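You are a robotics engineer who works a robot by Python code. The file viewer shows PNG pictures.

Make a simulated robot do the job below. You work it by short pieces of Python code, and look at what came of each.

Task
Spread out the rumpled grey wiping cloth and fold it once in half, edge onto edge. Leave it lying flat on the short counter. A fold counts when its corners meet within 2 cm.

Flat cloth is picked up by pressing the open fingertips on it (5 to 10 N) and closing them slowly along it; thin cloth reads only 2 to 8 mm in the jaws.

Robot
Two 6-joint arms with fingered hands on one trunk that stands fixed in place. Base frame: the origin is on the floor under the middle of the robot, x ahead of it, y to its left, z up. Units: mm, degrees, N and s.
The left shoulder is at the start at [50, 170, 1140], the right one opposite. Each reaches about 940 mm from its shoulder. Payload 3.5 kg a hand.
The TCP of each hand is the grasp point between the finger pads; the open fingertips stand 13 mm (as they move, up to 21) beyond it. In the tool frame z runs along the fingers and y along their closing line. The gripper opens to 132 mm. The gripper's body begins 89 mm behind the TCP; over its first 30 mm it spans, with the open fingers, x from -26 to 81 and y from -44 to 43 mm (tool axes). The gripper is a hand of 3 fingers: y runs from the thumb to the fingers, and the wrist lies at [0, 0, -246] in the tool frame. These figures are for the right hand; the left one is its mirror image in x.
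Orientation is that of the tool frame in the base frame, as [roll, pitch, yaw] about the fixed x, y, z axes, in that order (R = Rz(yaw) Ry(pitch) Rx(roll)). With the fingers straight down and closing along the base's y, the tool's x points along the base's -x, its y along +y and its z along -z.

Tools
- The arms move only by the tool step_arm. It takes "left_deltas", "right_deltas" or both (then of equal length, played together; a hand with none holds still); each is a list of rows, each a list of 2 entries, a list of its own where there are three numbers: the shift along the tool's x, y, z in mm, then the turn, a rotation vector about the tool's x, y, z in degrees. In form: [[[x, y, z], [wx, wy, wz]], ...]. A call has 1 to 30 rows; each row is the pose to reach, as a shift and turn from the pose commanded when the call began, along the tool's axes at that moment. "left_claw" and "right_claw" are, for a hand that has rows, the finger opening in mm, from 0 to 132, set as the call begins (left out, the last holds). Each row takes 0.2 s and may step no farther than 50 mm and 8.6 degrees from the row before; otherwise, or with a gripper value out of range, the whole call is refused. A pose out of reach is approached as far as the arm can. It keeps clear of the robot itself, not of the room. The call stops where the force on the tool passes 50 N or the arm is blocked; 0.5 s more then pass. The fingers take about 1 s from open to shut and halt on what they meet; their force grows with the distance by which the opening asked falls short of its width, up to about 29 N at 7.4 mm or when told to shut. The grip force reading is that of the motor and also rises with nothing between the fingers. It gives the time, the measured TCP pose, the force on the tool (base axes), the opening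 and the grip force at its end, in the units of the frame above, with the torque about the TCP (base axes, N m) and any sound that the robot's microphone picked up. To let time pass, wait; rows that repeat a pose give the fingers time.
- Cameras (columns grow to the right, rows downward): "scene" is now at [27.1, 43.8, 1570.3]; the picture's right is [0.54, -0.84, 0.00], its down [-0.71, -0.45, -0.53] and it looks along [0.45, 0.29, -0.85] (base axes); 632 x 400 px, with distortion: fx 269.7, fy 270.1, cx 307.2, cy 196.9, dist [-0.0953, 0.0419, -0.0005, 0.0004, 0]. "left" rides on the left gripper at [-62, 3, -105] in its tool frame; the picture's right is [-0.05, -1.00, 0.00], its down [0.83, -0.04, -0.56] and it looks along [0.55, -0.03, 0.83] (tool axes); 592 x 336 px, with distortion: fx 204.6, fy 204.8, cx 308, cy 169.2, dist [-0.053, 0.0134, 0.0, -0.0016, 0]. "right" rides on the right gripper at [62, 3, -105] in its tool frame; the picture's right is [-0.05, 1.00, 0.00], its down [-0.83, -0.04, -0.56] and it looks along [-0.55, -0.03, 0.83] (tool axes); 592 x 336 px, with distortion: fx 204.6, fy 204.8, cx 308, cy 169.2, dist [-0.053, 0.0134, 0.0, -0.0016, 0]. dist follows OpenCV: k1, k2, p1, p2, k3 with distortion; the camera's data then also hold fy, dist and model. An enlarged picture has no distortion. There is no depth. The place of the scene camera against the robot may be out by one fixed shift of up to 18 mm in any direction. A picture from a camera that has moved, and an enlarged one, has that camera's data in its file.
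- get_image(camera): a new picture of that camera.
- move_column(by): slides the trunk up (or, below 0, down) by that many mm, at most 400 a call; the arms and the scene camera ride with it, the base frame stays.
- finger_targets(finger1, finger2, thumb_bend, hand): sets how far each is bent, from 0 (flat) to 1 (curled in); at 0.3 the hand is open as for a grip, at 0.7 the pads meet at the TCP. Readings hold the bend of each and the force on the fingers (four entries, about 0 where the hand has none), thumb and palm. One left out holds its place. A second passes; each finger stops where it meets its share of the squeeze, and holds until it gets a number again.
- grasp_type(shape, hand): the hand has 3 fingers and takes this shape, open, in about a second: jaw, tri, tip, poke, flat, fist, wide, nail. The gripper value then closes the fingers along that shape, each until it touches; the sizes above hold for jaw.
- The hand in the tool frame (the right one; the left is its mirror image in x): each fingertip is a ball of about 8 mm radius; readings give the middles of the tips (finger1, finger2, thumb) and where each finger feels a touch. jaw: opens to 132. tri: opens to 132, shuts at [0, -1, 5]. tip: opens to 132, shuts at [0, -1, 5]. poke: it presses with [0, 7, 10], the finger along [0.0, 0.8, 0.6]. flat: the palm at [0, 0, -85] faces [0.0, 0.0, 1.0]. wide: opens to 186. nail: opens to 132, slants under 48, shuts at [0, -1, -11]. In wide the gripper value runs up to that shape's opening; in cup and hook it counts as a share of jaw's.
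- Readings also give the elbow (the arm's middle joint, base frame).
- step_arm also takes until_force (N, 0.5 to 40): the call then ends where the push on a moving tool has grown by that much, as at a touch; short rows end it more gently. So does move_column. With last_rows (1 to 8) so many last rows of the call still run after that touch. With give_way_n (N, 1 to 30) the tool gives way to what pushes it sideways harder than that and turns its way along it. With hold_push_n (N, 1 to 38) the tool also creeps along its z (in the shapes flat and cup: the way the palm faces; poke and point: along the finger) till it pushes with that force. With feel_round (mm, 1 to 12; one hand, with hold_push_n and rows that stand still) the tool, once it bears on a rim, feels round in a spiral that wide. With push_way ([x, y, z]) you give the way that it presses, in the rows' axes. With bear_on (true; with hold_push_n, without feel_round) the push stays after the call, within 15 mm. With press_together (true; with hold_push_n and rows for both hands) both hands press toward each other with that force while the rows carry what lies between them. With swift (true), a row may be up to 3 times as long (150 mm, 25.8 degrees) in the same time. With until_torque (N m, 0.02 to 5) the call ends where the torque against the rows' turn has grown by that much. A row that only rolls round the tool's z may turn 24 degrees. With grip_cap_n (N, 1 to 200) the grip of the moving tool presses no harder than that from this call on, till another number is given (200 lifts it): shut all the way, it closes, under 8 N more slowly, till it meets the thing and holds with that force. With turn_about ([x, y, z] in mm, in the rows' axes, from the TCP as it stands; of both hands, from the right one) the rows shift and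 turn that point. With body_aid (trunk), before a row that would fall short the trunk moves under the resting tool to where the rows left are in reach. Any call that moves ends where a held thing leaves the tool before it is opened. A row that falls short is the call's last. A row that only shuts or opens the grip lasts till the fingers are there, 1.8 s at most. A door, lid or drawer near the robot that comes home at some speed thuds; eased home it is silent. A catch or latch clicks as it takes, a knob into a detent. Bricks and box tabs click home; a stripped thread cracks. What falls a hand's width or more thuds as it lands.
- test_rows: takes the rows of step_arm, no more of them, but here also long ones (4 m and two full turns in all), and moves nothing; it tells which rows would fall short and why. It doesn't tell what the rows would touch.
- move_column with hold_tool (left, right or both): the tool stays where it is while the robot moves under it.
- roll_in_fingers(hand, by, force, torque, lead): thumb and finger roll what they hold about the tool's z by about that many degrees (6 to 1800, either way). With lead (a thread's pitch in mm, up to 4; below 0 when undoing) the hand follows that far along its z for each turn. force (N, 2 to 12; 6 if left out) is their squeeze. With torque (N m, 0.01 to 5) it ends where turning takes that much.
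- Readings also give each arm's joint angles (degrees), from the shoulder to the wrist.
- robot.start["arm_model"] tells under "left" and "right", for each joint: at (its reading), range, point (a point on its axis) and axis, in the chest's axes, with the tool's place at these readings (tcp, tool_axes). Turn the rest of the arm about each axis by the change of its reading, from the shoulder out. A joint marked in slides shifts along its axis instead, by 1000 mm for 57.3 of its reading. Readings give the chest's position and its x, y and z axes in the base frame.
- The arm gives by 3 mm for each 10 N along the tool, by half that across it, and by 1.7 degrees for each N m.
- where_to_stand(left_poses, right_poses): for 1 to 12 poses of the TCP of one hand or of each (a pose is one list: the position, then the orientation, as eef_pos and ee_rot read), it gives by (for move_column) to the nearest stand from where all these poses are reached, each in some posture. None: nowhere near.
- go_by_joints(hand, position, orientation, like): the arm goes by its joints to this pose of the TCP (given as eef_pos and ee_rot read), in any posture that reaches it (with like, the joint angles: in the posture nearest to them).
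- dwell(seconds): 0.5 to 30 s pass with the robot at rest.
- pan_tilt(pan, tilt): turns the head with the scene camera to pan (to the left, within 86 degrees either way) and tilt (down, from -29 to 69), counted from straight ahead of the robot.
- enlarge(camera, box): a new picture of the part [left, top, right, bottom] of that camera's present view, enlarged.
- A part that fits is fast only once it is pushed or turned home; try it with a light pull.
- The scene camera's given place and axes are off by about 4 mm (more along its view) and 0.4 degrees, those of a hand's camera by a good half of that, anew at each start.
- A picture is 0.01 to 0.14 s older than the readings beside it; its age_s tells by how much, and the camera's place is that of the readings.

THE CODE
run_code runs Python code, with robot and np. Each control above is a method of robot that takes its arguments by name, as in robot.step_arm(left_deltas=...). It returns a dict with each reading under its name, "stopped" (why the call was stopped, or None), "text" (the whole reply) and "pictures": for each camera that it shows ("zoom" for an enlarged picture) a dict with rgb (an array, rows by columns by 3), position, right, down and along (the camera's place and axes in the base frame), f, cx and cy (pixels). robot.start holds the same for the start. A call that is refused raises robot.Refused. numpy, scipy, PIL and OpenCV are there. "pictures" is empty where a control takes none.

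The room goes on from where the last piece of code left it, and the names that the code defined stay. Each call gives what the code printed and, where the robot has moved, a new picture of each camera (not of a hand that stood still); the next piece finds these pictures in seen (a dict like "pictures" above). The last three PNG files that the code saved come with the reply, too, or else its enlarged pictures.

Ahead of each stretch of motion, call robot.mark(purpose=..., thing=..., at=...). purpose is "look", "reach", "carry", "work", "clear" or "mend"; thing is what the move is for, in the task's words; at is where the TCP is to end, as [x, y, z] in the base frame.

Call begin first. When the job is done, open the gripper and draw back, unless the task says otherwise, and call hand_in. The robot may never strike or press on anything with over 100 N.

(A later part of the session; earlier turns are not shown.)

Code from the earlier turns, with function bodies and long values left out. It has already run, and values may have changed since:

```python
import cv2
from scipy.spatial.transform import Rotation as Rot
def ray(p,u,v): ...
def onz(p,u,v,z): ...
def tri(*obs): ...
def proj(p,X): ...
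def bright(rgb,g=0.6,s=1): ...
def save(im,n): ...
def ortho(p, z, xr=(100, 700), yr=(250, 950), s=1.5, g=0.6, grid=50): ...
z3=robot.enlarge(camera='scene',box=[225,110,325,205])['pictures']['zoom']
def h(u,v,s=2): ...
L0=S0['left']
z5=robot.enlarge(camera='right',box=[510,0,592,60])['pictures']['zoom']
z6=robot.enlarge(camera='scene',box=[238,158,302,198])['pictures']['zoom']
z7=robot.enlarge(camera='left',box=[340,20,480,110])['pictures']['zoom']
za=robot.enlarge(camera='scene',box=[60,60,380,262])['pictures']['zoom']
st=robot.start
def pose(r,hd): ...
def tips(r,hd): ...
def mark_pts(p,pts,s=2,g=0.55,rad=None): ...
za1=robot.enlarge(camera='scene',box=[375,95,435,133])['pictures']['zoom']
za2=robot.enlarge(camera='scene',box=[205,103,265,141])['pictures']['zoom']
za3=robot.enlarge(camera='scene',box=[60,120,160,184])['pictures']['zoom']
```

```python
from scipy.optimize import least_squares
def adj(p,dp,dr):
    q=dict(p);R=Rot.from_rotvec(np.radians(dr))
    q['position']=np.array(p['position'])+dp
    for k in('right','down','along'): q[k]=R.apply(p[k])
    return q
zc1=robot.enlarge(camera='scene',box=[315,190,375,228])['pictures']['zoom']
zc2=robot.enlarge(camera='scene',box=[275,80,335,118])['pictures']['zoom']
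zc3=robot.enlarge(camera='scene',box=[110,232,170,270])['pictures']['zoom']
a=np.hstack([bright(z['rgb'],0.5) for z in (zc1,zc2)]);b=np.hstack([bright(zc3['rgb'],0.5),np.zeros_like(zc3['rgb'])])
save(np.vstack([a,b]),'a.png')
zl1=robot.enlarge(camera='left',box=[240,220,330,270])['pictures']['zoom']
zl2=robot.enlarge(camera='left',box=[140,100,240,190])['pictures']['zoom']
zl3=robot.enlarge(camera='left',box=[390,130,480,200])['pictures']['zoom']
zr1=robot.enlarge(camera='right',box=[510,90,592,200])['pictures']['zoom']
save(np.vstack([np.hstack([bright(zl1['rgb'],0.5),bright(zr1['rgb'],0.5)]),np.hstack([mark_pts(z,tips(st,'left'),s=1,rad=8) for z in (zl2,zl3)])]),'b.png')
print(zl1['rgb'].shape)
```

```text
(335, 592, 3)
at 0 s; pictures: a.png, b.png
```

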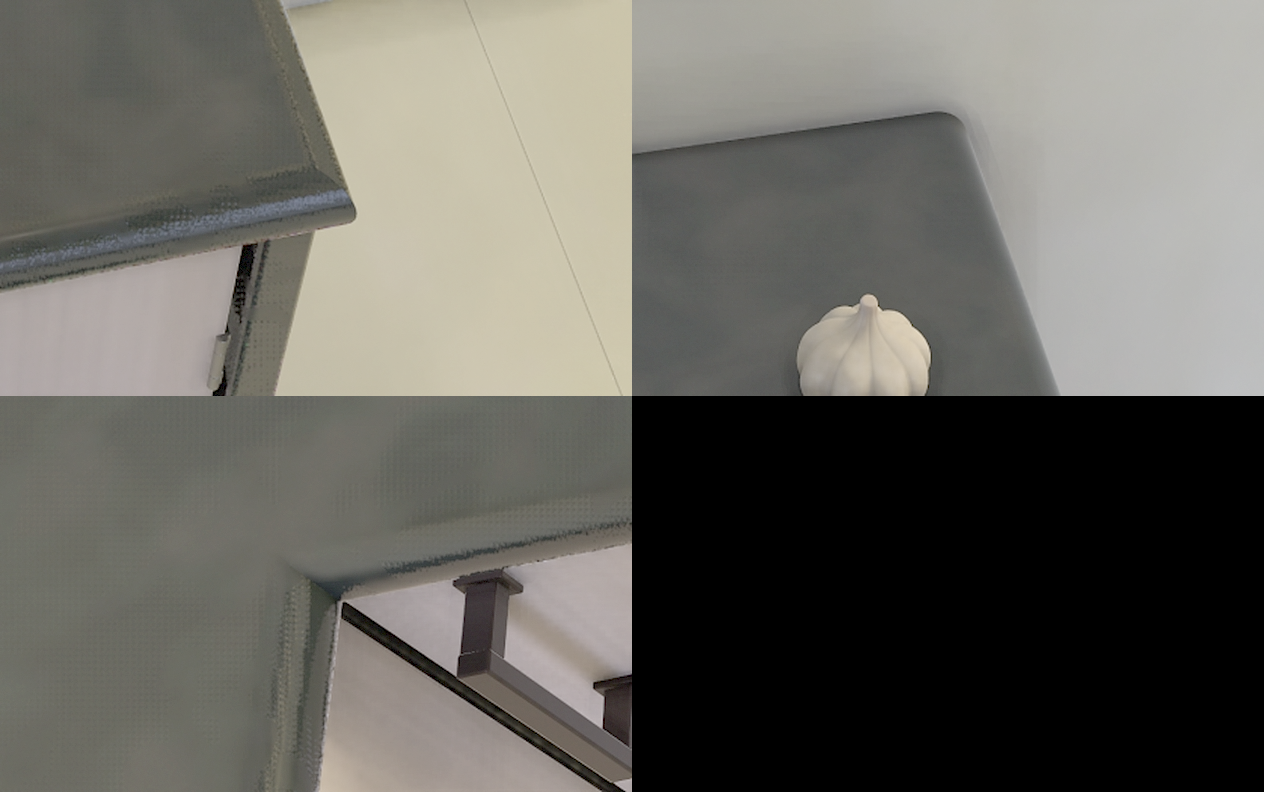

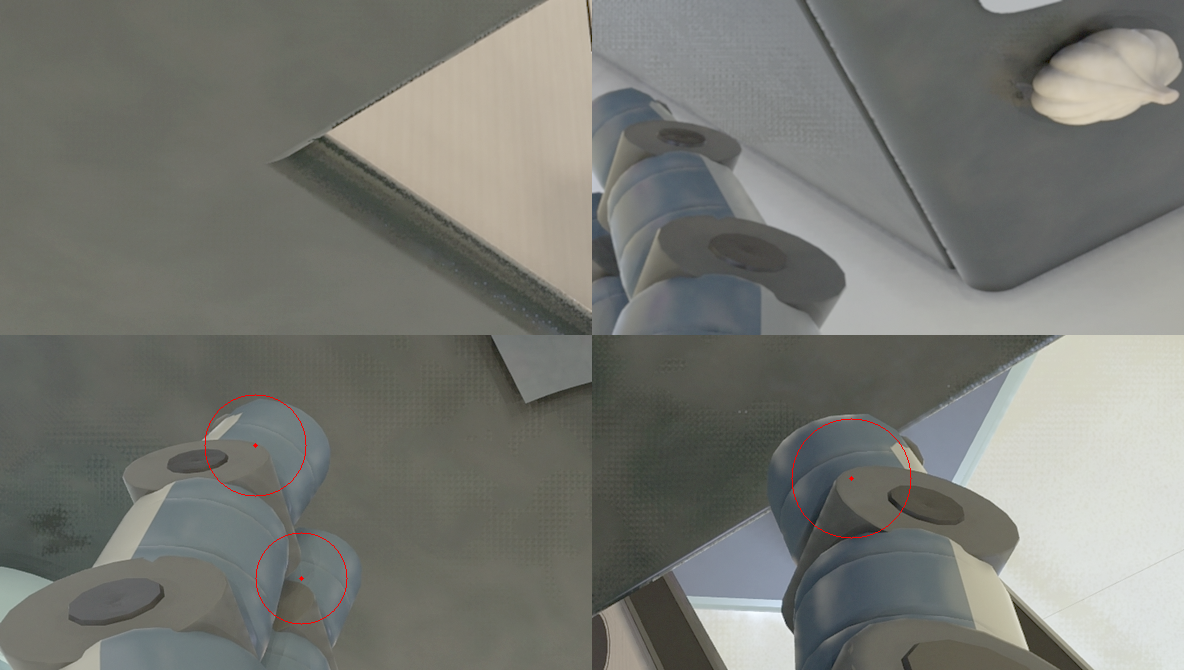

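```python
feat={
 'nr':[('s',z6,*h(944,534)),('l',z7,*h(869,412))],
 'hole':[('s',z6,*h(538,530)),('l',z7,*h(513,565))],
 'inner':[('s',zc3,283,564-396),('l',zl1,270,163)],
 'fr':[('s',z3,*h(871,266)),('r',z5,*h(680,526))],
 'g1tip':[('s',zc2,868-632,300),('r',zr1,1174-592,96)],
}
known=[('s',za1,*h(443,583),tips(st,'right')[0]),('s',za2,*h(700,584),tips(st,'left')[2])]
def cams(x): return {'s':(x[0:3],x[3:6]),'l':(x[6:9],x[9:12]),'r':(x[12:15],x[15:18])}
def res(x):
    c=cams(x);out=[]
    for i,(n,obs) in enumerate(feat.items()):
        X=x[18+3*i:21+3*i]
        for k,p,u,v in obs:
            o,d=ray(adj(p,*c[k]),u,v);out+=list(np.cross(X-o,d)/1.0)
    for k,p,u,v,X in known:
        o,d=ray(adj(p,*c[k]),u,v);out+=list(np.cross(X-o,d)/1.5)
    out+=list(x[0:3]/9)+list(x[3:6]/0.3)+list(x[6:9]/2)+list(x[9:12]/0.25)+list(x[12:15]/2)+list(x[15:18]/0.25)
    return np.array(out)
x0=np.concatenate([np.zeros(18)]+[tri(*[o[1:] for o in obs])[0] for obs in feat.values()])
sol=least_squares(res,x0);CAM=cams(sol.x);print(CAM,sol.cost)
for i,n in enumerate(feat): print(n,sol.x[18+3*i:21+3*i].round(1))
SC=lambda p:adj(p,*CAM['s'])
for z in (845,850):
    print(z,onz(SC(zc1),314,167,z),onz(SC(zc3),283,564-396,z),onz(adj(zl1,*CAM['l']),270,163,z),onz(SC(zc2),940-632,113,z))
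```

```text
{'s': (array([-3.76393157, -2.69614923, -7.59275468]), array([-0.06148138, -0.0287873 , -0.01008508])), 'l': (array([1.16874356, 0.05963677, 1.27983254]), array([ 0.01098352,  0.0333764 , -0.05240662])), 'r': (array([-0.2272518 ,  0.86485531, -0.23653558]), array([0.00270485, 0.06863266, 0.04229495]))} 3.1729026045129505
nr [399.3 360.  858.7]
hole [366.4 418.6 854.2]
inner [ -8.6 606.3 844. ]
fr [588.3 414.8 858.5]
g1tip [684.5 505.1 897.7]
845 [439.97330695 166.59847009 845.        ] [ -8.74701269 606.07847502 845.        ] [ -6.75178578 605.82229293 845.        ] [849.24862097 580.4591821  845.        ]
850 [437.07074995 165.72419565 850.        ] [ -8.52350178 602.1425065  850.        ] [2.25876037e-01 6.05107422e+02 8.50000000e+02] [843.49479476 576.70169369 850.        ]
at 0 s; pictures: none, as the robot has not moved
```

```python
O=np.array([438.2,166.1,0]);U=np.array([-446.8,438.0,0]);U/=np.linalg.norm(U);V=np.array([U[1],-U[0],0]);Z=np.array([0,0,1.])
def B(u,v,z): return O+u*U+v*V+z*Z
def UV(X):
    X=np.array(X,float);return np.stack([(X-O)@U,(X-O)@V,X[...,2]],-1).round(1)
def orthoc(p,z,ur=(-50,850),vr=(-100,620),s=1.35,g=0.5,grid=50):
    H=int((vr[1]-vr[0])*s);W=int((ur[1]-ur[0])*s)
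    vs=vr[1]-np.arange(H)/s;us=ur[1]-np.arange(W)/s
    VV,UU=np.meshgrid(vs,us,indexing='ij')
    P=O+UU.reshape(-1,1)*U+VV.reshape(-1,1)*V+z*Z
    uv,d=proj(p,P);uv[d<1]=-100
    im=cv2.remap(bright(p['rgb'],g),uv[:,0].reshape(H,W).astype(np.float32),uv[:,1].reshape(H,W).astype(np.float32),cv2.INTER_CUBIC)
    if grid:
        ov=im.copy()
        for x in range(int(np.ceil(vr[0]/grid))*grid,vr[1]+1,grid):
            r_=int(round((vr[1]-x)*s));cv2.line(ov,(0,r_),(W,r_),(255,255,0),1)
            for q in(im,ov):cv2.putText(q,str(x),(2,r_-2),0,0.4,(255,255,0),1)
        for y in range(int(np.ceil(ur[0]/grid))*grid,ur[1]+1,grid):
            c=int(round((ur[1]-y)*s));cv2.line(ov,(c,0),(c,H),(255,255,0),1)
            for q in(im,ov):cv2.putText(q,str(y),(c+2,12),0,0.4,(255,255,0),1)
        im=cv2.addWeighted(im,0.82,ov,0.18,0)
    return im
LC=lambda p:adj(p,*CAM['l']);RC=lambda p:adj(p,*CAM['r'])
save(orthoc(SC(za),853),'a.png');save(orthoc(LC(L0),853),'b.png')
print(U,V,UV([50,170,0]),UV([50,-170,0]))
print('garlic2 tip',UV(onz(SC(za2),*h(651,172),896)),'body',UV(onz(SC(za2),*h(700,300),868)))
print('garlic1 tip',UV([684.5,505.1,897.7]))
print('nr',UV([399.3,360,858.7]),'fr',UV([588.3,414.8,858.5]))
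for z in(850,855,860):print('nl',onz(LC(L0),*h(503,233),z),UV(onz(LC(L0),*h(503,233),z)))
```

```text
[-0.71410417  0.70003945  0.        ] [0.70003945 0.71410417 0.        ] [ 279.9 -269.     0. ] [  41.9 -511.8    0. ]
garlic2 tip [286.2 458.  896. ] body [283.6 455.  868. ]
garlic1 tip [ 61.4 414.5 897.7]
nr [163.5 111.2 858.7] fr [ 66.9 282.7 858.5]
nl [321.2236691  643.90333042 850.        ] [418.  259.3 850. ]
nl [323.03859987 642.56449005 855.        ] [415.8 259.6 855. ]
nl [324.85353063 641.22564969 860.        ] [413.5 259.9 860. ]
at 0 s; pictures: a.png, b.png
```

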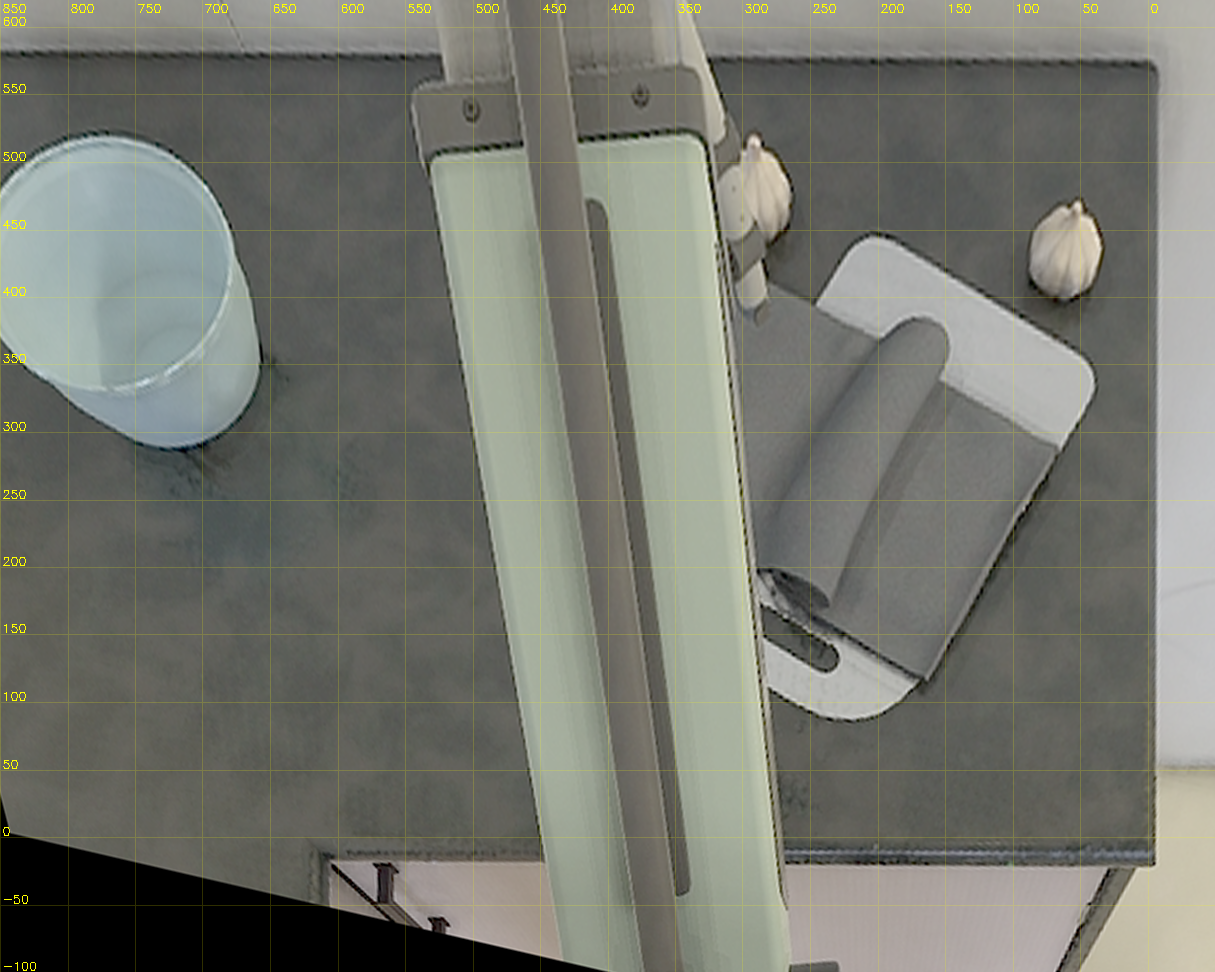

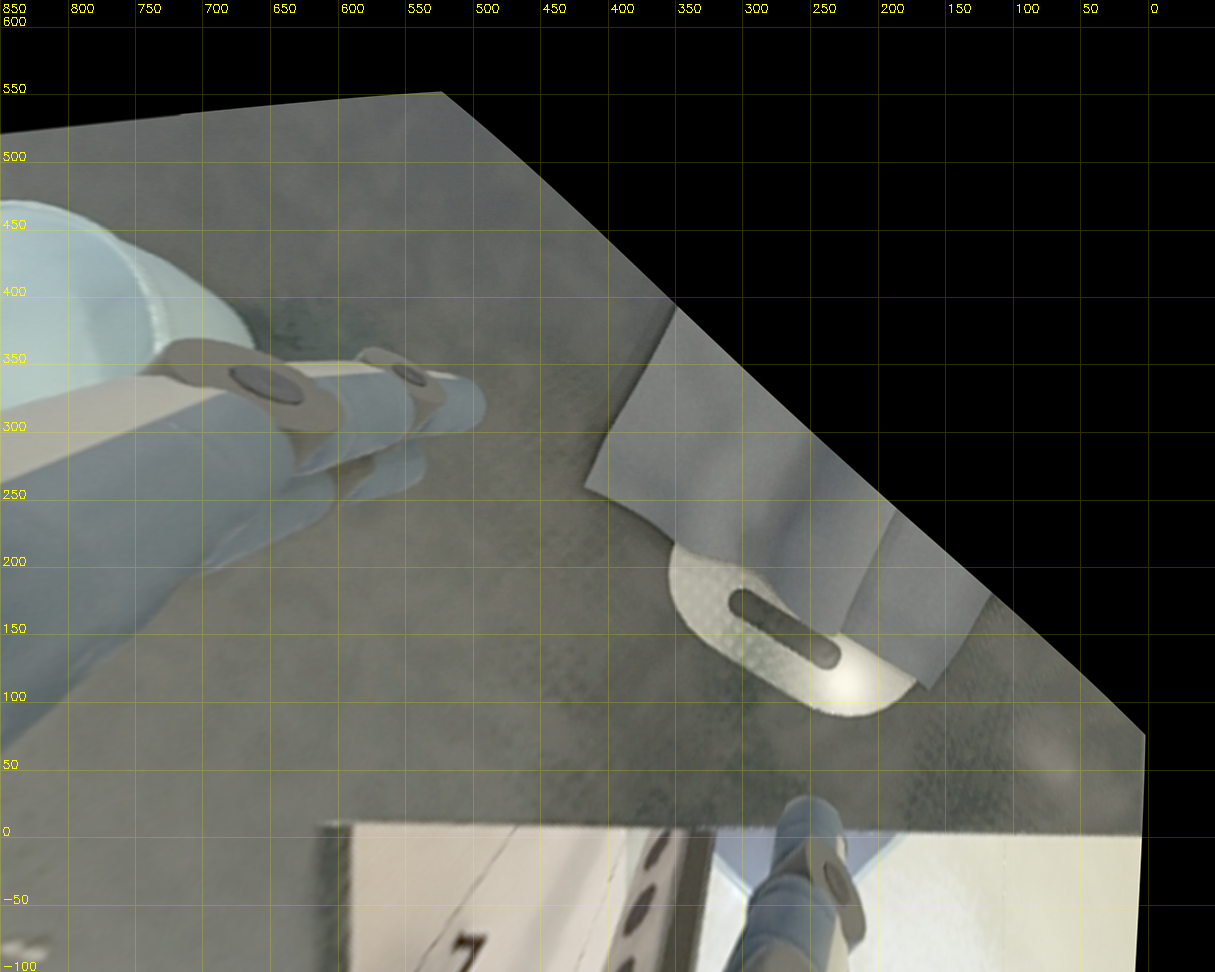

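```python
nr=np.array([399.3,360,858.7]);nl=np.array([322,643,852.])
e=nl-nr;e[2]=0;e/=np.linalg.norm(e);nrm=np.array([e[1],-e[0],0])
pr=[(940,528),(880,524),(760,498),(640,470),(520,436),(420,404),(340,376),(260,345),(215,322),(200,303),(207,288),(235,290),(280,308),(330,335),(385,352),(430,356),(446,345),(432,320),(390,298),(330,282),(260,274),(195,270),(160,278),(120,280)]
P=[]
for q in pr:
    o,d=ray(SC(z6),*h(*q));t=((nr-o)@nrm)/(d@nrm);X=o+t*d;P.append([(X-nr)@e,X[2]])
P=np.array(P);print(P.round(1).tolist());Lp=np.linalg.norm(np.diff(P,axis=0),axis=1).sum()
print('len',Lp,'W',Lp-P[-1,0]+np.linalg.norm(nl-nr)+2, e,np.degrees(np.arctan2(e[1],e[0])))
cur={hd:pose(st,hd) for hd in('left','right')}
cmd={'left':(cur['left'][0].copy(),Rot.from_euler('xyz',[180,0,180],degrees=True)),'right':(cur['right'][0].copy(),Rot.from_euler('xyz',[180,0,180],degrees=True))}
def rows_from(base,poses):
    p0,R0_=base
    return [[R0_.inv().apply(p-p0).tolist(),np.degrees((R0_.inv()*R).as_rotvec()).tolist()] for p,R in poses]
def Rdown(ydeg,tilt=0,tdir=0):
    y=np.array([np.cos(np.radians(ydeg)),np.sin(np.radians(ydeg)),0]);z=-Z;x=np.cross(y,z)
    R=Rot.from_matrix(np.stack([x,y,z],1))
    d=np.array([np.cos(np.radians(tdir)),np.sin(np.radians(tdir)),0])
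    return Rot.from_rotvec(np.radians(tilt)*np.cross(-Z,d))*R
def test(L=None,R=None):
    kw={}
    if L: kw['left_deltas']=rows_from(cmd['left'],L)
    if R: kw['right_deltas']=rows_from(cmd['right'],R)
    try: return robot.test_rows(**kw)['text']
    except robot.Refused as ex: return 'REF '+str(ex)
UD=np.degrees(np.arctan2(U[1],U[0]));print(UD)
for u,t,td in[(400,40,UD),(450,50,UD),(480,60,UD),(500,65,UD),(520,70,UD),(500,65,UD-15),(520,65,UD-15),(540,75,UD)]:
    Lp_=[(B(420,400,1000),Rdown(UD)),(B(u,400,950),Rdown(UD)),(B(u,400,880),Rdown(UD))]
    Rp_=[(B(200,30,1000),Rdown(UD,20,td)),(B(u-80,30,950),Rdown(UD,t,td)),(B(u,30,880),Rdown(UD,t,td))]
    print(u,t,td,test(Lp_,Rp_))
```

```text
[[0.5, 860.3], [11.1, 857.0], [32.1, 855.4], [53.2, 854.5], [74.3, 855.4], [91.8, 857.2], [105.7, 859.4], [119.4, 862.4], [126.8, 865.8], [128.6, 870.3], [126.4, 875.2], [121.2, 876.7], [113.6, 874.8], [105.5, 870.7], [95.9, 869.9], [87.6, 872.1], [84.2, 876.5], [85.6, 882.6], [92.4, 885.7], [102.8, 885.9], [115.5, 883.1], [127.7, 879.5], [134.9, 874.6], [142.8, 871.0]]
len 251.89243306799634 W 404.55174520303655 [-0.26349234  0.96466149  0.        ] 105.27738678569605
135.56983073666026
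400 40 135.56983073666026 every row is in reach
left fingertips at the last pose, as now bent (base frame): [[387.0, 792.0, 876.0], [370.0, 775.0, 876.0], [485.0, 679.0, 877.0]]
right fingertips at the last pose, as now bent (base frame): [[123.0, 501.0, 925.0], [140.0, 518.0, 925.0], [213.0, 429.0, 830.0]]
450 50 135.56983073666026 right hand would fall short: row 3 (row 3: the arm would meet the other arm; short by 7.0 mm and 0.0 degrees; the last pose is in reach with the trunk moved by -400.0 mm; with body_aid the robot looks for a place from which the rows are in reach)
left fingertips at the last pose, as now bent (base frame): [[351.0, 827.0, 876.0], [335.0, 810.0, 876.0], [449.0, 714.0, 877.0]]
right fingertips at the last pose, as now bent (base frame): [[93.0, 530.0, 934.0], [110.0, 547.0, 934.0], [170.0, 471.0, 821.0]]
480 60 135.56983073666026 right hand would fall short: row 3 (row 3: the arm would meet the other arm; short by 15.0 mm and 0.0 degrees; the last pose is in reach with the trunk moved by -400.0 mm; with body_aid the robot looks for a place from which the rows are in reach)
left fingertips at the last pose, as now bent (base frame): [[330.0, 848.0, 876.0], [313.0, 831.0, 876.0], [428.0, 735.0, 877.0]]
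right fingertips at the last pose, as now bent (base frame): [[79.0, 544.0, 943.0], [96.0, 561.0, 943.0], [141.0, 500.0, 814.0]]
500 65 135.56983073666026 left hand would fall short: row 2, 3 (row 2: joint 3 at its end (1 is at the shoulder); short by 31.0 mm and 0.0 degrees; no clear posture reaches the last pose from here; it does with the tool turned by [15.0, 0.0, 0.0] degrees about the base axes; with body_aid the robot looks for a place from which the rows are in reach)
right hand would fall short: row 3 (row 3: the arm would meet the other arm; short by 29.0 mm and 0.0 degrees; the last pose is in reach with the trunk moved by -400.0 mm; with body_aid the robot looks for a place from which the rows are in reach)
left fingertips at the last pose, as now bent (base frame): [[316.0, 862.0, 876.0], [299.0, 845.0, 876.0], [414.0, 749.0, 877.0]]
right fingertips at the last pose, as now bent (base frame): [[68.0, 554.0, 946.0], [85.0, 571.0, 946.0], [122.0, 518.0, 811.0]]
520 70 135.56983073666026 left hand would fall short: row 2, 3 (row 2: joint 3 at its end (1 is at the shoulder); short by 56.0 mm and 0.0 degrees; no clear posture reaches the last pose from here; it does with the tool turned by [30.0, 0.0, 0.0] degrees about the base axes; with body_aid the robot looks for a place from which the rows are in reach)
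right hand would fall short: row 3 (row 3: the arm would meet the other arm; short by 44.0 mm and 0.0 degrees; the last pose is in reach with the trunk moved by -400.0 mm; with body_aid the robot looks for a place from which the rows are in reach)
left fingertips at the last pose, as now bent (base frame): [[301.0, 876.0, 876.0], [285.0, 859.0, 876.0], [399.0, 763.0, 877.0]]
right fingertips at the last pose, as now bent (base frame): [[58.0, 564.0, 949.0], [75.0, 581.0, 949.0], [104.0, 536.0, 809.0]]
500 65 120.56983073666026 left hand would fall short: row 2, 3 (row 2: joint 3 at its end (1 is at the shoulder); short by 31.0 mm and 0.0 degrees; no clear posture reaches the last pose from here; it does with the tool turned by [15.0, 0.0, 0.0] degrees about the base axes; with body_aid the robot looks for a place from which the rows are in reach)
right hand would fall short: row 3 (row 3: the arm would meet the other arm; short by 70.0 mm and 0.0 degrees; the last pose is in reach with the trunk moved by -400.0 mm; with body_aid the robot looks for a place from which the rows are in reach)
left fingertips at the last pose, as now bent (base frame): [[316.0, 862.0, 876.0], [299.0, 845.0, 876.0], [414.0, 749.0, 877.0]]
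right fingertips at the last pose, as now bent (base frame): [[59.0, 551.0, 941.0], [78.0, 565.0, 946.0], [133.0, 524.0, 814.0]]
520 65 120.56983073666026 left hand would fall short: row 2, 3 (row 2: joint 3 at its end (1 is at the shoulder); short by 56.0 mm and 0.0 degrees; no clear posture reaches the last pose from here; it does with the tool turned by [30.0, 0.0, 0.0] degrees about the base axes; with body_aid the robot looks for a place from which the rows are in reach)
right hand would fall short: row 3 (row 3: the arm would meet the other arm; short by 95.0 mm and 0.0 degrees; the last pose is in reach with the trunk moved by -350.0 mm; with body_aid the robot looks for a place from which the rows are in reach)
left fingertips at the last pose, as now bent (base frame): [[301.0, 876.0, 876.0], [285.0, 859.0, 876.0], [399.0, 763.0, 877.0]]
right fingertips at the last pose, as now bent (base frame): [[45.0, 565.0, 941.0], [63.0, 579.0, 946.0], [119.0, 538.0, 814.0]]
540 75 135.56983073666026 left hand would fall short: row 2, 3 (row 2: joint 3 at its end (1 is at the shoulder); short by 75.0 mm and 0.0 degrees; no clear posture reaches the last pose from here; it does with the tool turned by [30.0, 0.0, 0.0] degrees about the base axes; with body_aid the robot looks for a place from which the rows are in reach)
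right hand would fall short: row 3 (row 3: the arm would meet the other arm; short by 62.0 mm and 0.0 degrees; the last pose is in reach with the trunk moved by -400.0 mm; with body_aid the robot looks for a place from which the rows are in reach)
left fingertips at the last pose, as now bent (base frame): [[287.0, 890.0, 876.0], [270.0, 873.0, 876.0], [385.0, 777.0, 877.0]]
right fingertips at the last pose, as now bent (base frame): [[48.0, 574.0, 951.0], [65.0, 591.0, 951.0], [85.0, 555.0, 807.0]]
at 0 s; pictures: scene
```

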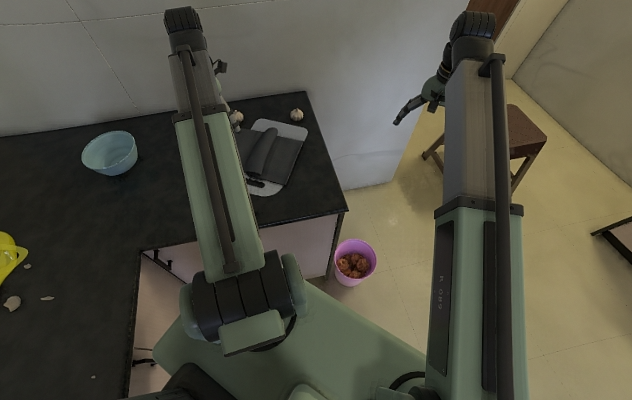

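```python
def short(t): return '\n'.join(l for l in t.split('\n') if 'fingertips' not in l)
gR=(np.array([420,395,880.]),Rdown(195+17));gL=(np.array([350,622,880.]),Rdown(195-17))
liftR=(np.array([370,370,1210.]),Rdown(200,45,150));liftL=(np.array([340,715,1210.]),Rdown(170,15,70))
for uR,tR,zz in[(490,80,1200),(505,90,1200),(515,90,1200),(505,100,1200),(525,90,1200),(505,90,1240),(505,100,1240)]:
    hR=(B(uR,25,zz),Rdown(UD+17,tR,UD+17));hL=(B(uR+25,375,zz),Rdown(UD-17,22,UD-75))
    mR=(B(330,25,zz),Rdown(UD+30,tR,UD+10));mL=(B(470,345,zz),Rdown(UD,15,UD-75))
    print(uR,tR,zz,short(test([gL,liftL,mL,hL],[gR,liftR,mR,hR])))
print()
for uR,tR,tL in[(450,55,0),(465,55,0),(475,60,0),(465,57,30),(465,57,20),(485,65,20)]:
    Lp_=[gL,(B(400,375,1000),Rdown(UD)),(B(uR,375,950),Rdown(UD-17,tL,UD-40)),(B(uR+25,375,870),Rdown(UD-17,tL,UD-40))]
    Rp_=[gR,(B(200,30,1000),Rdown(UD+17,50,UD+17)),(B(uR-50,25,950),Rdown(UD+17,tR,UD+17)),(B(uR,25,875),Rdown(UD+17,tR,UD+17))]
    print(uR,tR,tL,short(test(Lp_,Rp_)))
```

```text
490 80 1200 right hand would fall short: row 3, 4 (row 3: the arm would meet the other arm; short by 49.0 mm and 17.0 degrees; the last pose is in reach with the trunk moved by -100.0 mm; with body_aid the robot looks for a place from which the rows are in reach)
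505 90 1200 right hand would fall short: row 3, 4 (row 3: the arm would meet the other arm; short by 38.0 mm and 14.0 degrees; the last pose is in reach with the trunk moved by -150.0 mm; with body_aid the robot looks for a place from which the rows are in reach)
515 90 1200 right hand would fall short: row 3, 4 (row 3: the arm would meet the other arm; short by 38.0 mm and 14.0 degrees; the last pose is in reach with the trunk moved by -150.0 mm; with body_aid the robot looks for a place from which the rows are in reach)
505 100 1200 right hand would fall short: row 3, 4 (row 3: the arm would meet the other arm; short by 24.0 mm and 11.0 degrees; the last pose is in reach with the trunk moved by 50.0 mm; with body_aid the robot looks for a place from which the rows are in reach)
525 90 1200 right hand would fall short: row 3, 4 (row 3: the arm would meet the other arm; short by 38.0 mm and 14.0 degrees; the last pose is in reach with the trunk moved by -150.0 mm; with body_aid the robot looks for a place from which the rows are in reach)
505 90 1240 right hand would fall short: row 3, 4 (row 3: the arm would meet the other arm; short by 39.0 mm and 14.0 degrees; the last pose is in reach with the trunk moved by -150.0 mm; with body_aid the robot looks for a place from which the rows are in reach)
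505 100 1240 right hand would fall short: row 3, 4 (row 3: the arm would meet the other arm; short by 21.0 mm and 8.0 degrees; the last pose is in reach with the trunk moved by -150.0 mm; with body_aid the robot looks for a place from which the rows are in reach)

450 55 0 every row is in reach
465 55 0 every row is in reach
475 60 0 every row is in reach
465 57 30 every row is in reach
465 57 20 every row is in reach
485 65 20 every row is in reach
at 0 s; pictures: scene
```

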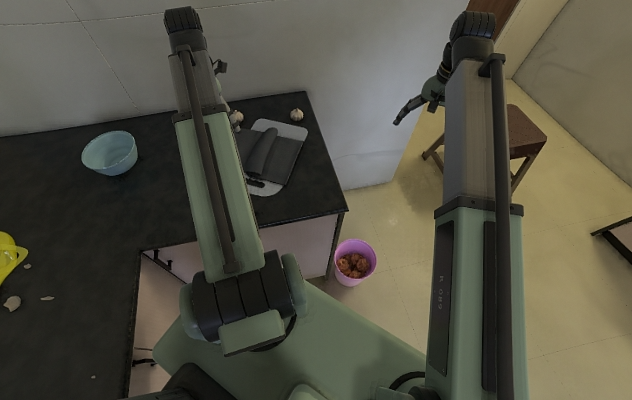

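```python
import time,re
def dz(ps,d): return [(p-Z*d,R) for p,R in ps]
def brief(t):
    if 'every row' in t: return 'OK'
    return ' | '.join(re.findall(r'(\w+) hand would fall short: (row [\d, ]+)',t)[i][0]+' '+re.findall(r'(\w+) hand would fall short: (row [\d, ]+)',t)[i][1]+m for i,m in enumerate(re.findall(r'\(row \d+: (.*?degrees)',t)))
t0=time.time()
for col in (0,80):
  for tR in (90,105,120):
    for tL in (12,20):
        zz=1200;uR=500
        hR=(B(uR,25,zz),Rdown(UD+17,tR,UD+17));hL=(B(uR+25,375,zz),Rdown(UD-17,tL,UD-75))
        a=(B(100,60,zz),Rdown(UD+17,tR,UD+17))
        print(col,tR,tL,brief(test(dz([hL,hL,hL],col),dz([(np.array([560,200,1150.]),Rdown(170,45,150)),a,hR],col))))
print(time.time()-t0)
```

```text
0 90 12 left row 1, 2, 3 joint 3 at its end (1 is at the shoulder); short by 10.0 mm and 1.0 degrees | right row 1, 2, 3 joint 5 at its end (1 is at the shoulder); short by 67.0 mm and 35.0 degrees
0 90 20 right row 1, 2, 3 joint 5 at its end (1 is at the shoulder); short by 67.0 mm and 35.0 degrees
0 105 12 left row 1, 2, 3 joint 3 at its end (1 is at the shoulder); short by 10.0 mm and 1.0 degrees | right row 1, 2, 3 joint 5 at its end (1 is at the shoulder); short by 67.0 mm and 35.0 degrees
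0 105 20 right row 1, 2, 3 joint 5 at its end (1 is at the shoulder); short by 67.0 mm and 35.0 degrees
0 120 12 left row 1, 2, 3 joint 3 at its end (1 is at the shoulder); short by 10.0 mm and 1.0 degrees | right row 1, 2, 3 joint 5 at its end (1 is at the shoulder); short by 67.0 mm and 35.0 degrees
0 120 20 right row 1, 2, 3 joint 5 at its end (1 is at the shoulder); short by 67.0 mm and 35.0 degrees
80 90 12 right row 1, 2, 3 joint 3, 5 at its end (1 is at the shoulder); short by 34.0 mm and 20.0 degrees
80 90 20 right row 1, 2, 3 joint 3, 5 at its end (1 is at the shoulder); short by 34.0 mm and 20.0 degrees
80 105 12 right row 1, 2, 3 joint 3, 5 at its end (1 is at the shoulder); short by 34.0 mm and 20.0 degrees
80 105 20 right row 1, 2, 3 joint 3, 5 at its end (1 is at the shoulder); short by 34.0 mm and 20.0 degrees
80 120 12 right row 1, 2, 3 joint 3, 5 at its end (1 is at the shoulder); short by 34.0 mm and 20.0 degrees
80 120 20 right row 1, 2, 3 joint 3, 5 at its end (1 is at the shoulder); short by 34.0 mm and 20.0 degrees
9.018089532852173
at 0 s; pictures: scene
```

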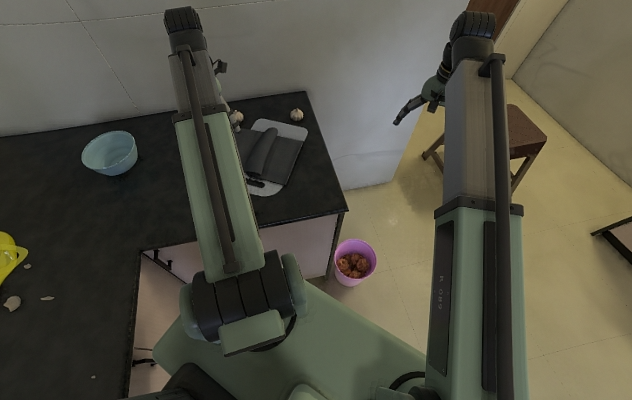

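```python
AM=st['arm_model']
def fk(hd,q,chest):
    m=AM[hd];p=np.array(m['tcp'],float);R=Rot.from_matrix(np.array(m['tool_axes']).T)
    for j in range(6,-1,-1):
        d=q[j]-m['at'][j];ax=np.array(m['axis'][j],float)
        if not ax.any(): continue
        ax/=np.linalg.norm(ax)
        if m['slides'][j]: p=p+ax*d*1000/57.3
        else:
            r=Rot.from_rotvec(ax*np.radians(d));c=np.array(m['point'][j]);p=c+r.apply(p-c);R=r*R
    return p+np.array(chest),R
def ik(hd,ps,q0,cz=1140):
    ch=[0,0.9,cz];idx=[0,1,3,4,5,6]
    def f(x):
        q=np.zeros(7);q[idx]=x;p,R=fk(hd,q,ch)
        return np.concatenate([p-ps[0],np.degrees((R*ps[1].inv()).as_rotvec())*4])
    s=least_squares(f,np.array(q0)[idx],method='lm');q=np.zeros(7);q[idx]=s.x;return q
def interp(a,b,t): return (a[0]+(b[0]-a[0])*t, Rot.from_rotvec((b[1]*a[1].inv()).as_rotvec()*t)*a[1])
def ikpath(hd,poses,q0,cz=1140,n=3,pr=True):
    q=np.array(q0,float);prev=fk(hd,q,[0,.9,cz]);out=[]
    for ps in poses:
        for t in np.arange(1,n+1)/n: q=ik(hd,interp(prev,ps,t),q,cz)
        prev=ps;out.append(q.copy())
        if pr: print(hd,q.round(0)[[0,1,3,4,5,6]],'slide',round(q[3],1),'wrist',UV(ps[0]-ps[1].apply([0,0,246])))
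    return out
qL0=st['left_joint angles'];qR0=st['right_joint angles']
hL=(B(525,375,1200),Rdown(UD-17,15,UD-75))
ikpath('left',[gL,liftL,hL],qL0,1220)
ikpath('right',[gR,liftR,(B(400,60,1200),Rdown(UD+25,90,UD+10)),(B(500,25,1200),Rdown(UD+17,100,UD+17))],qR0,1220)
for col in (0,80):
  for tR in (90,100,110,120):
        zz=1200;uR=500;tL=12 if col else 17
        hR=(B(uR,25,zz),Rdown(UD+17,tR,UD+17));hL=(B(uR+25,375,zz),Rdown(UD-17,tL,UD-75))
        a=(B(300,100,zz-80),Rdown(UD+17,tR,UD+5));b=(B(400,60,zz-40),Rdown(UD+17,tR,UD+10))
        print(col,tR,tL,brief(test([gL]+dz([hL,hL,hL],col),[gR]+dz([a,b,hR],col))))
```

```text
left [ 56.  80.   7.   0. -80. 122.] slide 7.5 wrist [ 382.1  263.8 1126. ]
left [ 61. 112.  10.  -2. -97. 108.] slide 10.3 wrist [ 428.   265.3 1447.6]
left [ 67. 109.  14.   2. -94.  52.] slide 13.9 wrist [ 508.5  313.5 1437.6]
right [ -57.   82.   15.   -0.  -82. -155.] slide 15.0 wrist [ 173.2  150.7 1126. ]
right [ -44.  104.   15.   47. -111. -141.] slide 14.5 wrist [  23.   141.2 1383.9]
right [ -56.   88.   12.   90.  -89. -107.] slide 11.8 wrist [ 157.7  102.7 1200. ]
right [-66.  84.  13. 100. -88. -96.] slide 13.3 wrist [ 268.3   95.8 1157.3]
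0 90 17 right row 4 the arm would meet the other arm; short by 66.0 mm and 6.0 degrees
0 100 17 right row 4 the arm would meet the other arm; short by 78.0 mm and 8.0 degrees
0 110 17 right row 2, 4 joint 3 at its end (1 is at the shoulder); short by 202.0 mm and 103.0 degrees
0 120 17 right row 2, 4 joint 3 at its end (1 is at the shoulder); short by 214.0 mm and 115.0 degrees
80 90 12 OK
80 100 12 OK
80 110 12 right row 2 joint 3 at its end (1 is at the shoulder); short by 148.0 mm and 97.0 degrees
80 120 12 right row 2, 4 joint 3 at its end (1 is at the shoulder); short by 162.0 mm and 115.0 degrees
at 0 s; pictures: scene
```

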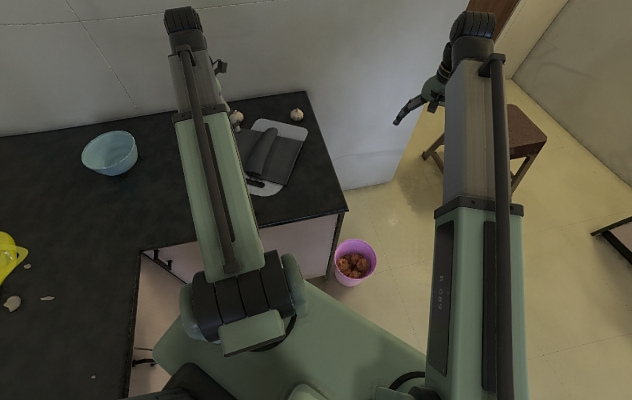

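```python
def RR(t,d=17,y=17): return Rdown(UD+y,t,UD+d)
def RL(t,d=-75,y=-17): return Rdown(UD+y,t,UD+d)
col=80
preL=[gL,(B(450,330,1130),RL(10))];preR=[gR,(B(300,100,1080),Rdown(UD+17,80,UD+5))]
for uR,tR in[(505,95),(515,95),(520,92),(525,95),(515,85)]:
    hR=(B(uR,25,1205),RR(tR));hL=(B(uR+30,375,1205),RL(14))
    l1R=(B(uR-15,25,1160),RR(tR));l1L=(B(uR+15,375,1160),RL(14))
    l2R=(B(uR-160,25,1030),RR(75));l2L=(B(uR-130,375,1030),RL(14))
    l3R=(B(uR-320,25,880),RR(50));l3L=(B(uR-290,375,880),RL(14))
    print(uR,tR,brief(test(preL+dz([hL,hL,l1L,l2L,l3L],col),preR+dz([(B(400,60,1180),RR(90)),hR,l1R,l2R,l3R],col))))
for uR,tR,dR,tL in[(470,57,17,30),(470,60,10,30),(480,62,12,30),(480,65,10,20),(490,70,12,20)]:
    l3R=(B(190,25,880),RR(50));l3L=(B(220,375,880),RL(14))
    f1R=(B(300,25,970),RR(55));f1L=(B(330,375,970),RL(20,-50))
    f2R=(B(uR-50,25,950),RR(tR,dR));f2L=(B(uR-25,375,950),RL(tL,-30))
    f3R=(B(uR,25,872),RR(tR,dR));f3L=(B(uR+25,375,868),RL(tL,-30))
    print(uR,tR,dR,tL,brief(test([gL]+dz([l3L,f1L,f2L,f3L],col),[gR]+dz([l3R,f1R,f2R,f3R],col))))
```

```text
505 95 OK
515 95 right row 4 the arm would meet the other arm; short by 4.0 mm and 0.0 degrees
520 92 right row 4 the arm would meet the other arm; short by 8.0 mm and 0.0 degrees
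525 95 right row 4 the arm would meet the other arm; short by 14.0 mm and 1.0 degrees
515 85 right row 4 the arm would meet the other arm; short by 4.0 mm and 0.0 degrees
470 57 17 30 OK
470 60 10 30 OK
480 62 12 30 OK
480 65 10 20 OK
490 70 12 20 OK
at 0 s; pictures: scene
```

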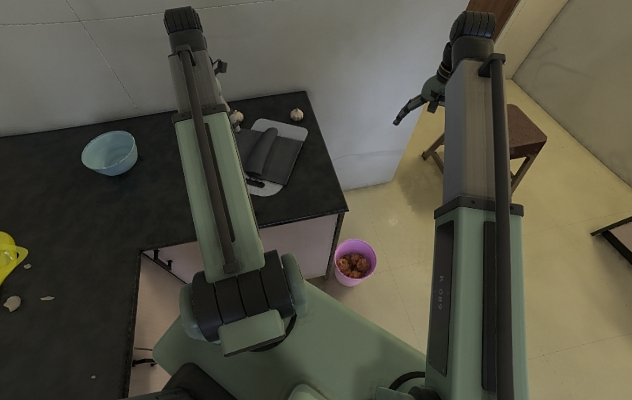

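```python
from scipy.interpolate import PchipInterpolator
LOG=[]
def show(r,hands=('left','right')):
    print('t',r['time'],'stopped',r['stopped'],'chest',r.get('chest position'))
    for hd in hands:
        print(hd,r[hd+'_eef_pos'],UV(r[hd+'_eef_pos']),r[hd+'_ee_rot'],'F',r[hd+'_wrist_force'],'T',r[hd+'_torque'],'open',r[hd+'_opening'],'g',r[hd+'_grasp_force'],'ff',r[hd+'_finger forces'],'tips',r[hd+'_fingertips'])
def curve(start,wps,ts=None):
    ps=[start]+list(wps)
    if ts is None: ts=np.arange(len(ps))
    ts=np.array(ts,float);ts=ts/ts[-1]
    q=[p[1].as_quat() for p in ps]
    for i in range(1,len(q)):
        if q[i]@q[i-1]<0:q[i]=-q[i]
    if len(ps)==2: return lambda t:interp(ps[0],ps[1],t)
    fp=PchipInterpolator(ts,np.array([p[0] for p in ps]));fq=PchipInterpolator(ts,np.array(q))
    return lambda t:(fp(t),Rot.from_quat(fq(t)))
def ease(n,a=0.25):
    t=(np.arange(n)+.5)/n;w=np.minimum(1,np.minimum(t,1-t)/a+0.15) if a>0 else np.ones(n)
    return np.cumsum(w)/w.sum()
def plan(L=None,R=None,ts=None,vmax=45,wmax=8,a=0.25,nmin=1):
    cs={hd:curve(cmd[hd],w,ts) for hd,w in(('left',L),('right',R)) if w}
    for n in range(nmin,200):
        T=np.minimum(ease(n,a),1);out={hd:[c(t) for t in T] for hd,c in cs.items()};ok=True
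        for hd,ps in out.items():
            pp=[cmd[hd]]+ps
            for A,Bq in zip(pp[:-1],pp[1:]):
                if np.linalg.norm(A[0]-Bq[0])>vmax or np.degrees((A[1].inv()*Bq[1]).magnitude())>wmax: ok=False
        if ok: return out
def chk(pl): 
    return brief(robot.test_rows(**{hd+'_deltas':rows_from(cmd[hd],ps) for hd,ps in pl.items()})['text'])
def go(pl,sync=False,**kw):
    global last
    r=robot.step_arm(**{hd+'_deltas':rows_from(cmd[hd],ps) for hd,ps in pl.items()},**kw)
    for hd,ps in pl.items():
        m=pose(r,hd)
        if sync or r['stopped']: cmd[hd]=m
        else:
            cmd[hd]=ps[-1]
            err=np.linalg.norm(m[0]-ps[-1][0]);ea=np.degrees((m[1].inv()*ps[-1][1]).magnitude())
            if err>3 or ea>1.5: print('!! deviation',hd,(m[0]-ps[-1][0]).round(1),round(ea,1))
    last=r;LOG.append(r);return r
n_=nrm.copy();print(n_)
al=np.radians(12)
gRp=nr+33*e+35*n_;gLp=nl-27*e+35*n_
gRp[2]=935;gLp[2]=935
yR=195.3+12;yL=195.3-12
pl=plan(L=[(gLp,Rdown(yL,3,yL+180))],R=[(gRp,Rdown(yR,3,yR+180))],a=0.2)
print(len(pl['left']),chk(pl),gLp,gRp)
if chk(pl)=='OK':
    robot.mark(purpose='reach',thing='grey wiping cloth',at=gLp.round().tolist())
    r=go(pl,left_claw=48,right_claw=48);show(r);print(r['text'])
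```

```text
[0.96466149 0.26349234 0.        ]
18 OK [362.87744531 626.17637183 935.        ] [424.36790475 401.05606108 935.        ]
t 4.8 stopped None chest [-1.0, 1.4, 1139.8]
left [362.9, 625.6, 935.5] [375.4 275.4 935.5] [-177.2, -0.1, -86.9] F [0.2, 0.3, 0.5] T [-0.02, -0.02, 0.01] open 47.0 g 0.1 ff [0.0, 0.1, 0.0, 0.1, 0.0, 0.0] tips [[-12.4, 32.2, 4.7], [12.6, 32.2, 4.3], [0.1, -32.1, 4.1]]
right [424.3, 401.9, 934.0] [175.  158.7 934. ] [-177.0, -0.2, -62.7] F [0.3, -0.6, -0.1] T [-0.02, 0.03, -0.04] open 46.4 g 0.1 ff [0.0, 0.0, 0.0, 0.0, 0.0, 0.1] tips [[11.9, 31.1, 4.2], [-11.8, 31.0, 5.0], [0.0, -33.1, 3.3]]
time: 4.8
left_eef_pos: [362.9, 625.6, 935.5]
left_ee_rot: [-177.2, -0.1, -86.9]
left_wrist_force: [0.2, 0.3, 0.5]
left_torque: [-0.02, -0.02, 0.01]
left_opening: 47.0
left_grasp_force: 0.1
left_shape: jaw
left_bend: [0.55, 0.55, 0.56]
left_finger forces: [0.0, 0.1, 0.0, 0.1, 0.0, 0.0]
left_fingertips: [[-12.4, 32.2, 4.7], [12.6, 32.2, 4.3], [0.1, -32.1, 4.1]]
left_joint angles: [56.4, 94.6, 0.0, 7.2, 2.2, -92.8, 126.9]
left_elbow: [294.9, 539.8, 1176.6]
right_eef_pos: [424.3, 401.9, 934.0]
right_ee_rot: [-177.0, -0.2, -62.7]
right_wrist_force: [0.3, -0.6, -0.1]
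right_torque: [-0.02, 0.03, -0.04]
right_opening: 46.4
right_grasp_force: 0.1
right_shape: jaw
right_bend: [0.56, 0.56, 0.56]
right_finger forces: [0.0, 0.0, 0.0, 0.0, 0.0, 0.1]
right_fingertips: [[11.9, 31.1, 4.2], [-11.8, 31.0, 5.0], [0.0, -33.1, 3.3]]
right_joint angles: [-57.3, 93.6, 0.0, 14.5, -1.5, -91.0, -150.0]
right_elbow: [360.8, 310.3, 1175.8]
left joints allow a turn about the tool's z of: [300.0, -40.0]
right joints allow a turn about the tool's z of: [320.0, -20.0]
trunk travel left (down, up): [-625.0, 85.0]
chest position: [-1.0, 1.4, 1139.8]
chest axes: [[1.0, 0.0, 0.0002], [0.0, 1.0, -0.0011], [-0.0002, 0.0011, 1.0]]
head pan, tilt: [32.5, 57.7]
at 5 s; pictures: scene, right, left
```

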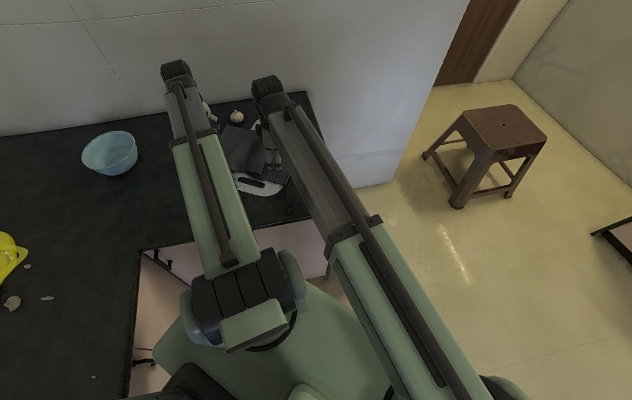

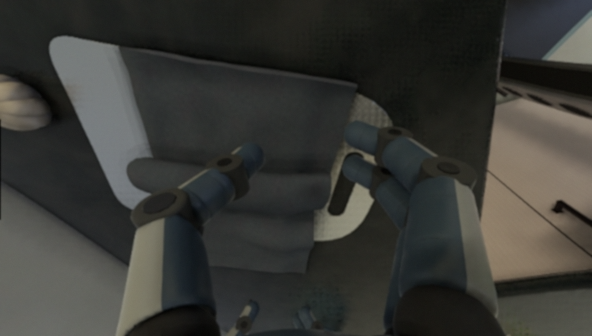

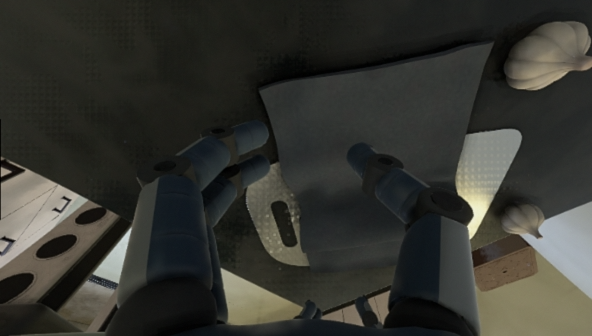

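```python
S1=dict(seen)
zl=robot.enlarge(camera='left',box=[240,20,510,170])['pictures']['zoom']
zl_c=robot.enlarge(camera='left',box=[240,60,350,130])['pictures']['zoom']
zr_c=robot.enlarge(camera='right',box=[280,60,400,130])['pictures']['zoom']
save(bright(zl['rgb'],0.45,2),'a.png');save(bright(zl_c['rgb'],0.45,2),'b.png');save(bright(zr_c['rgb'],0.45,2),'c.png')
```

```text
at 5 s; pictures: a.png, b.png, c.png
```

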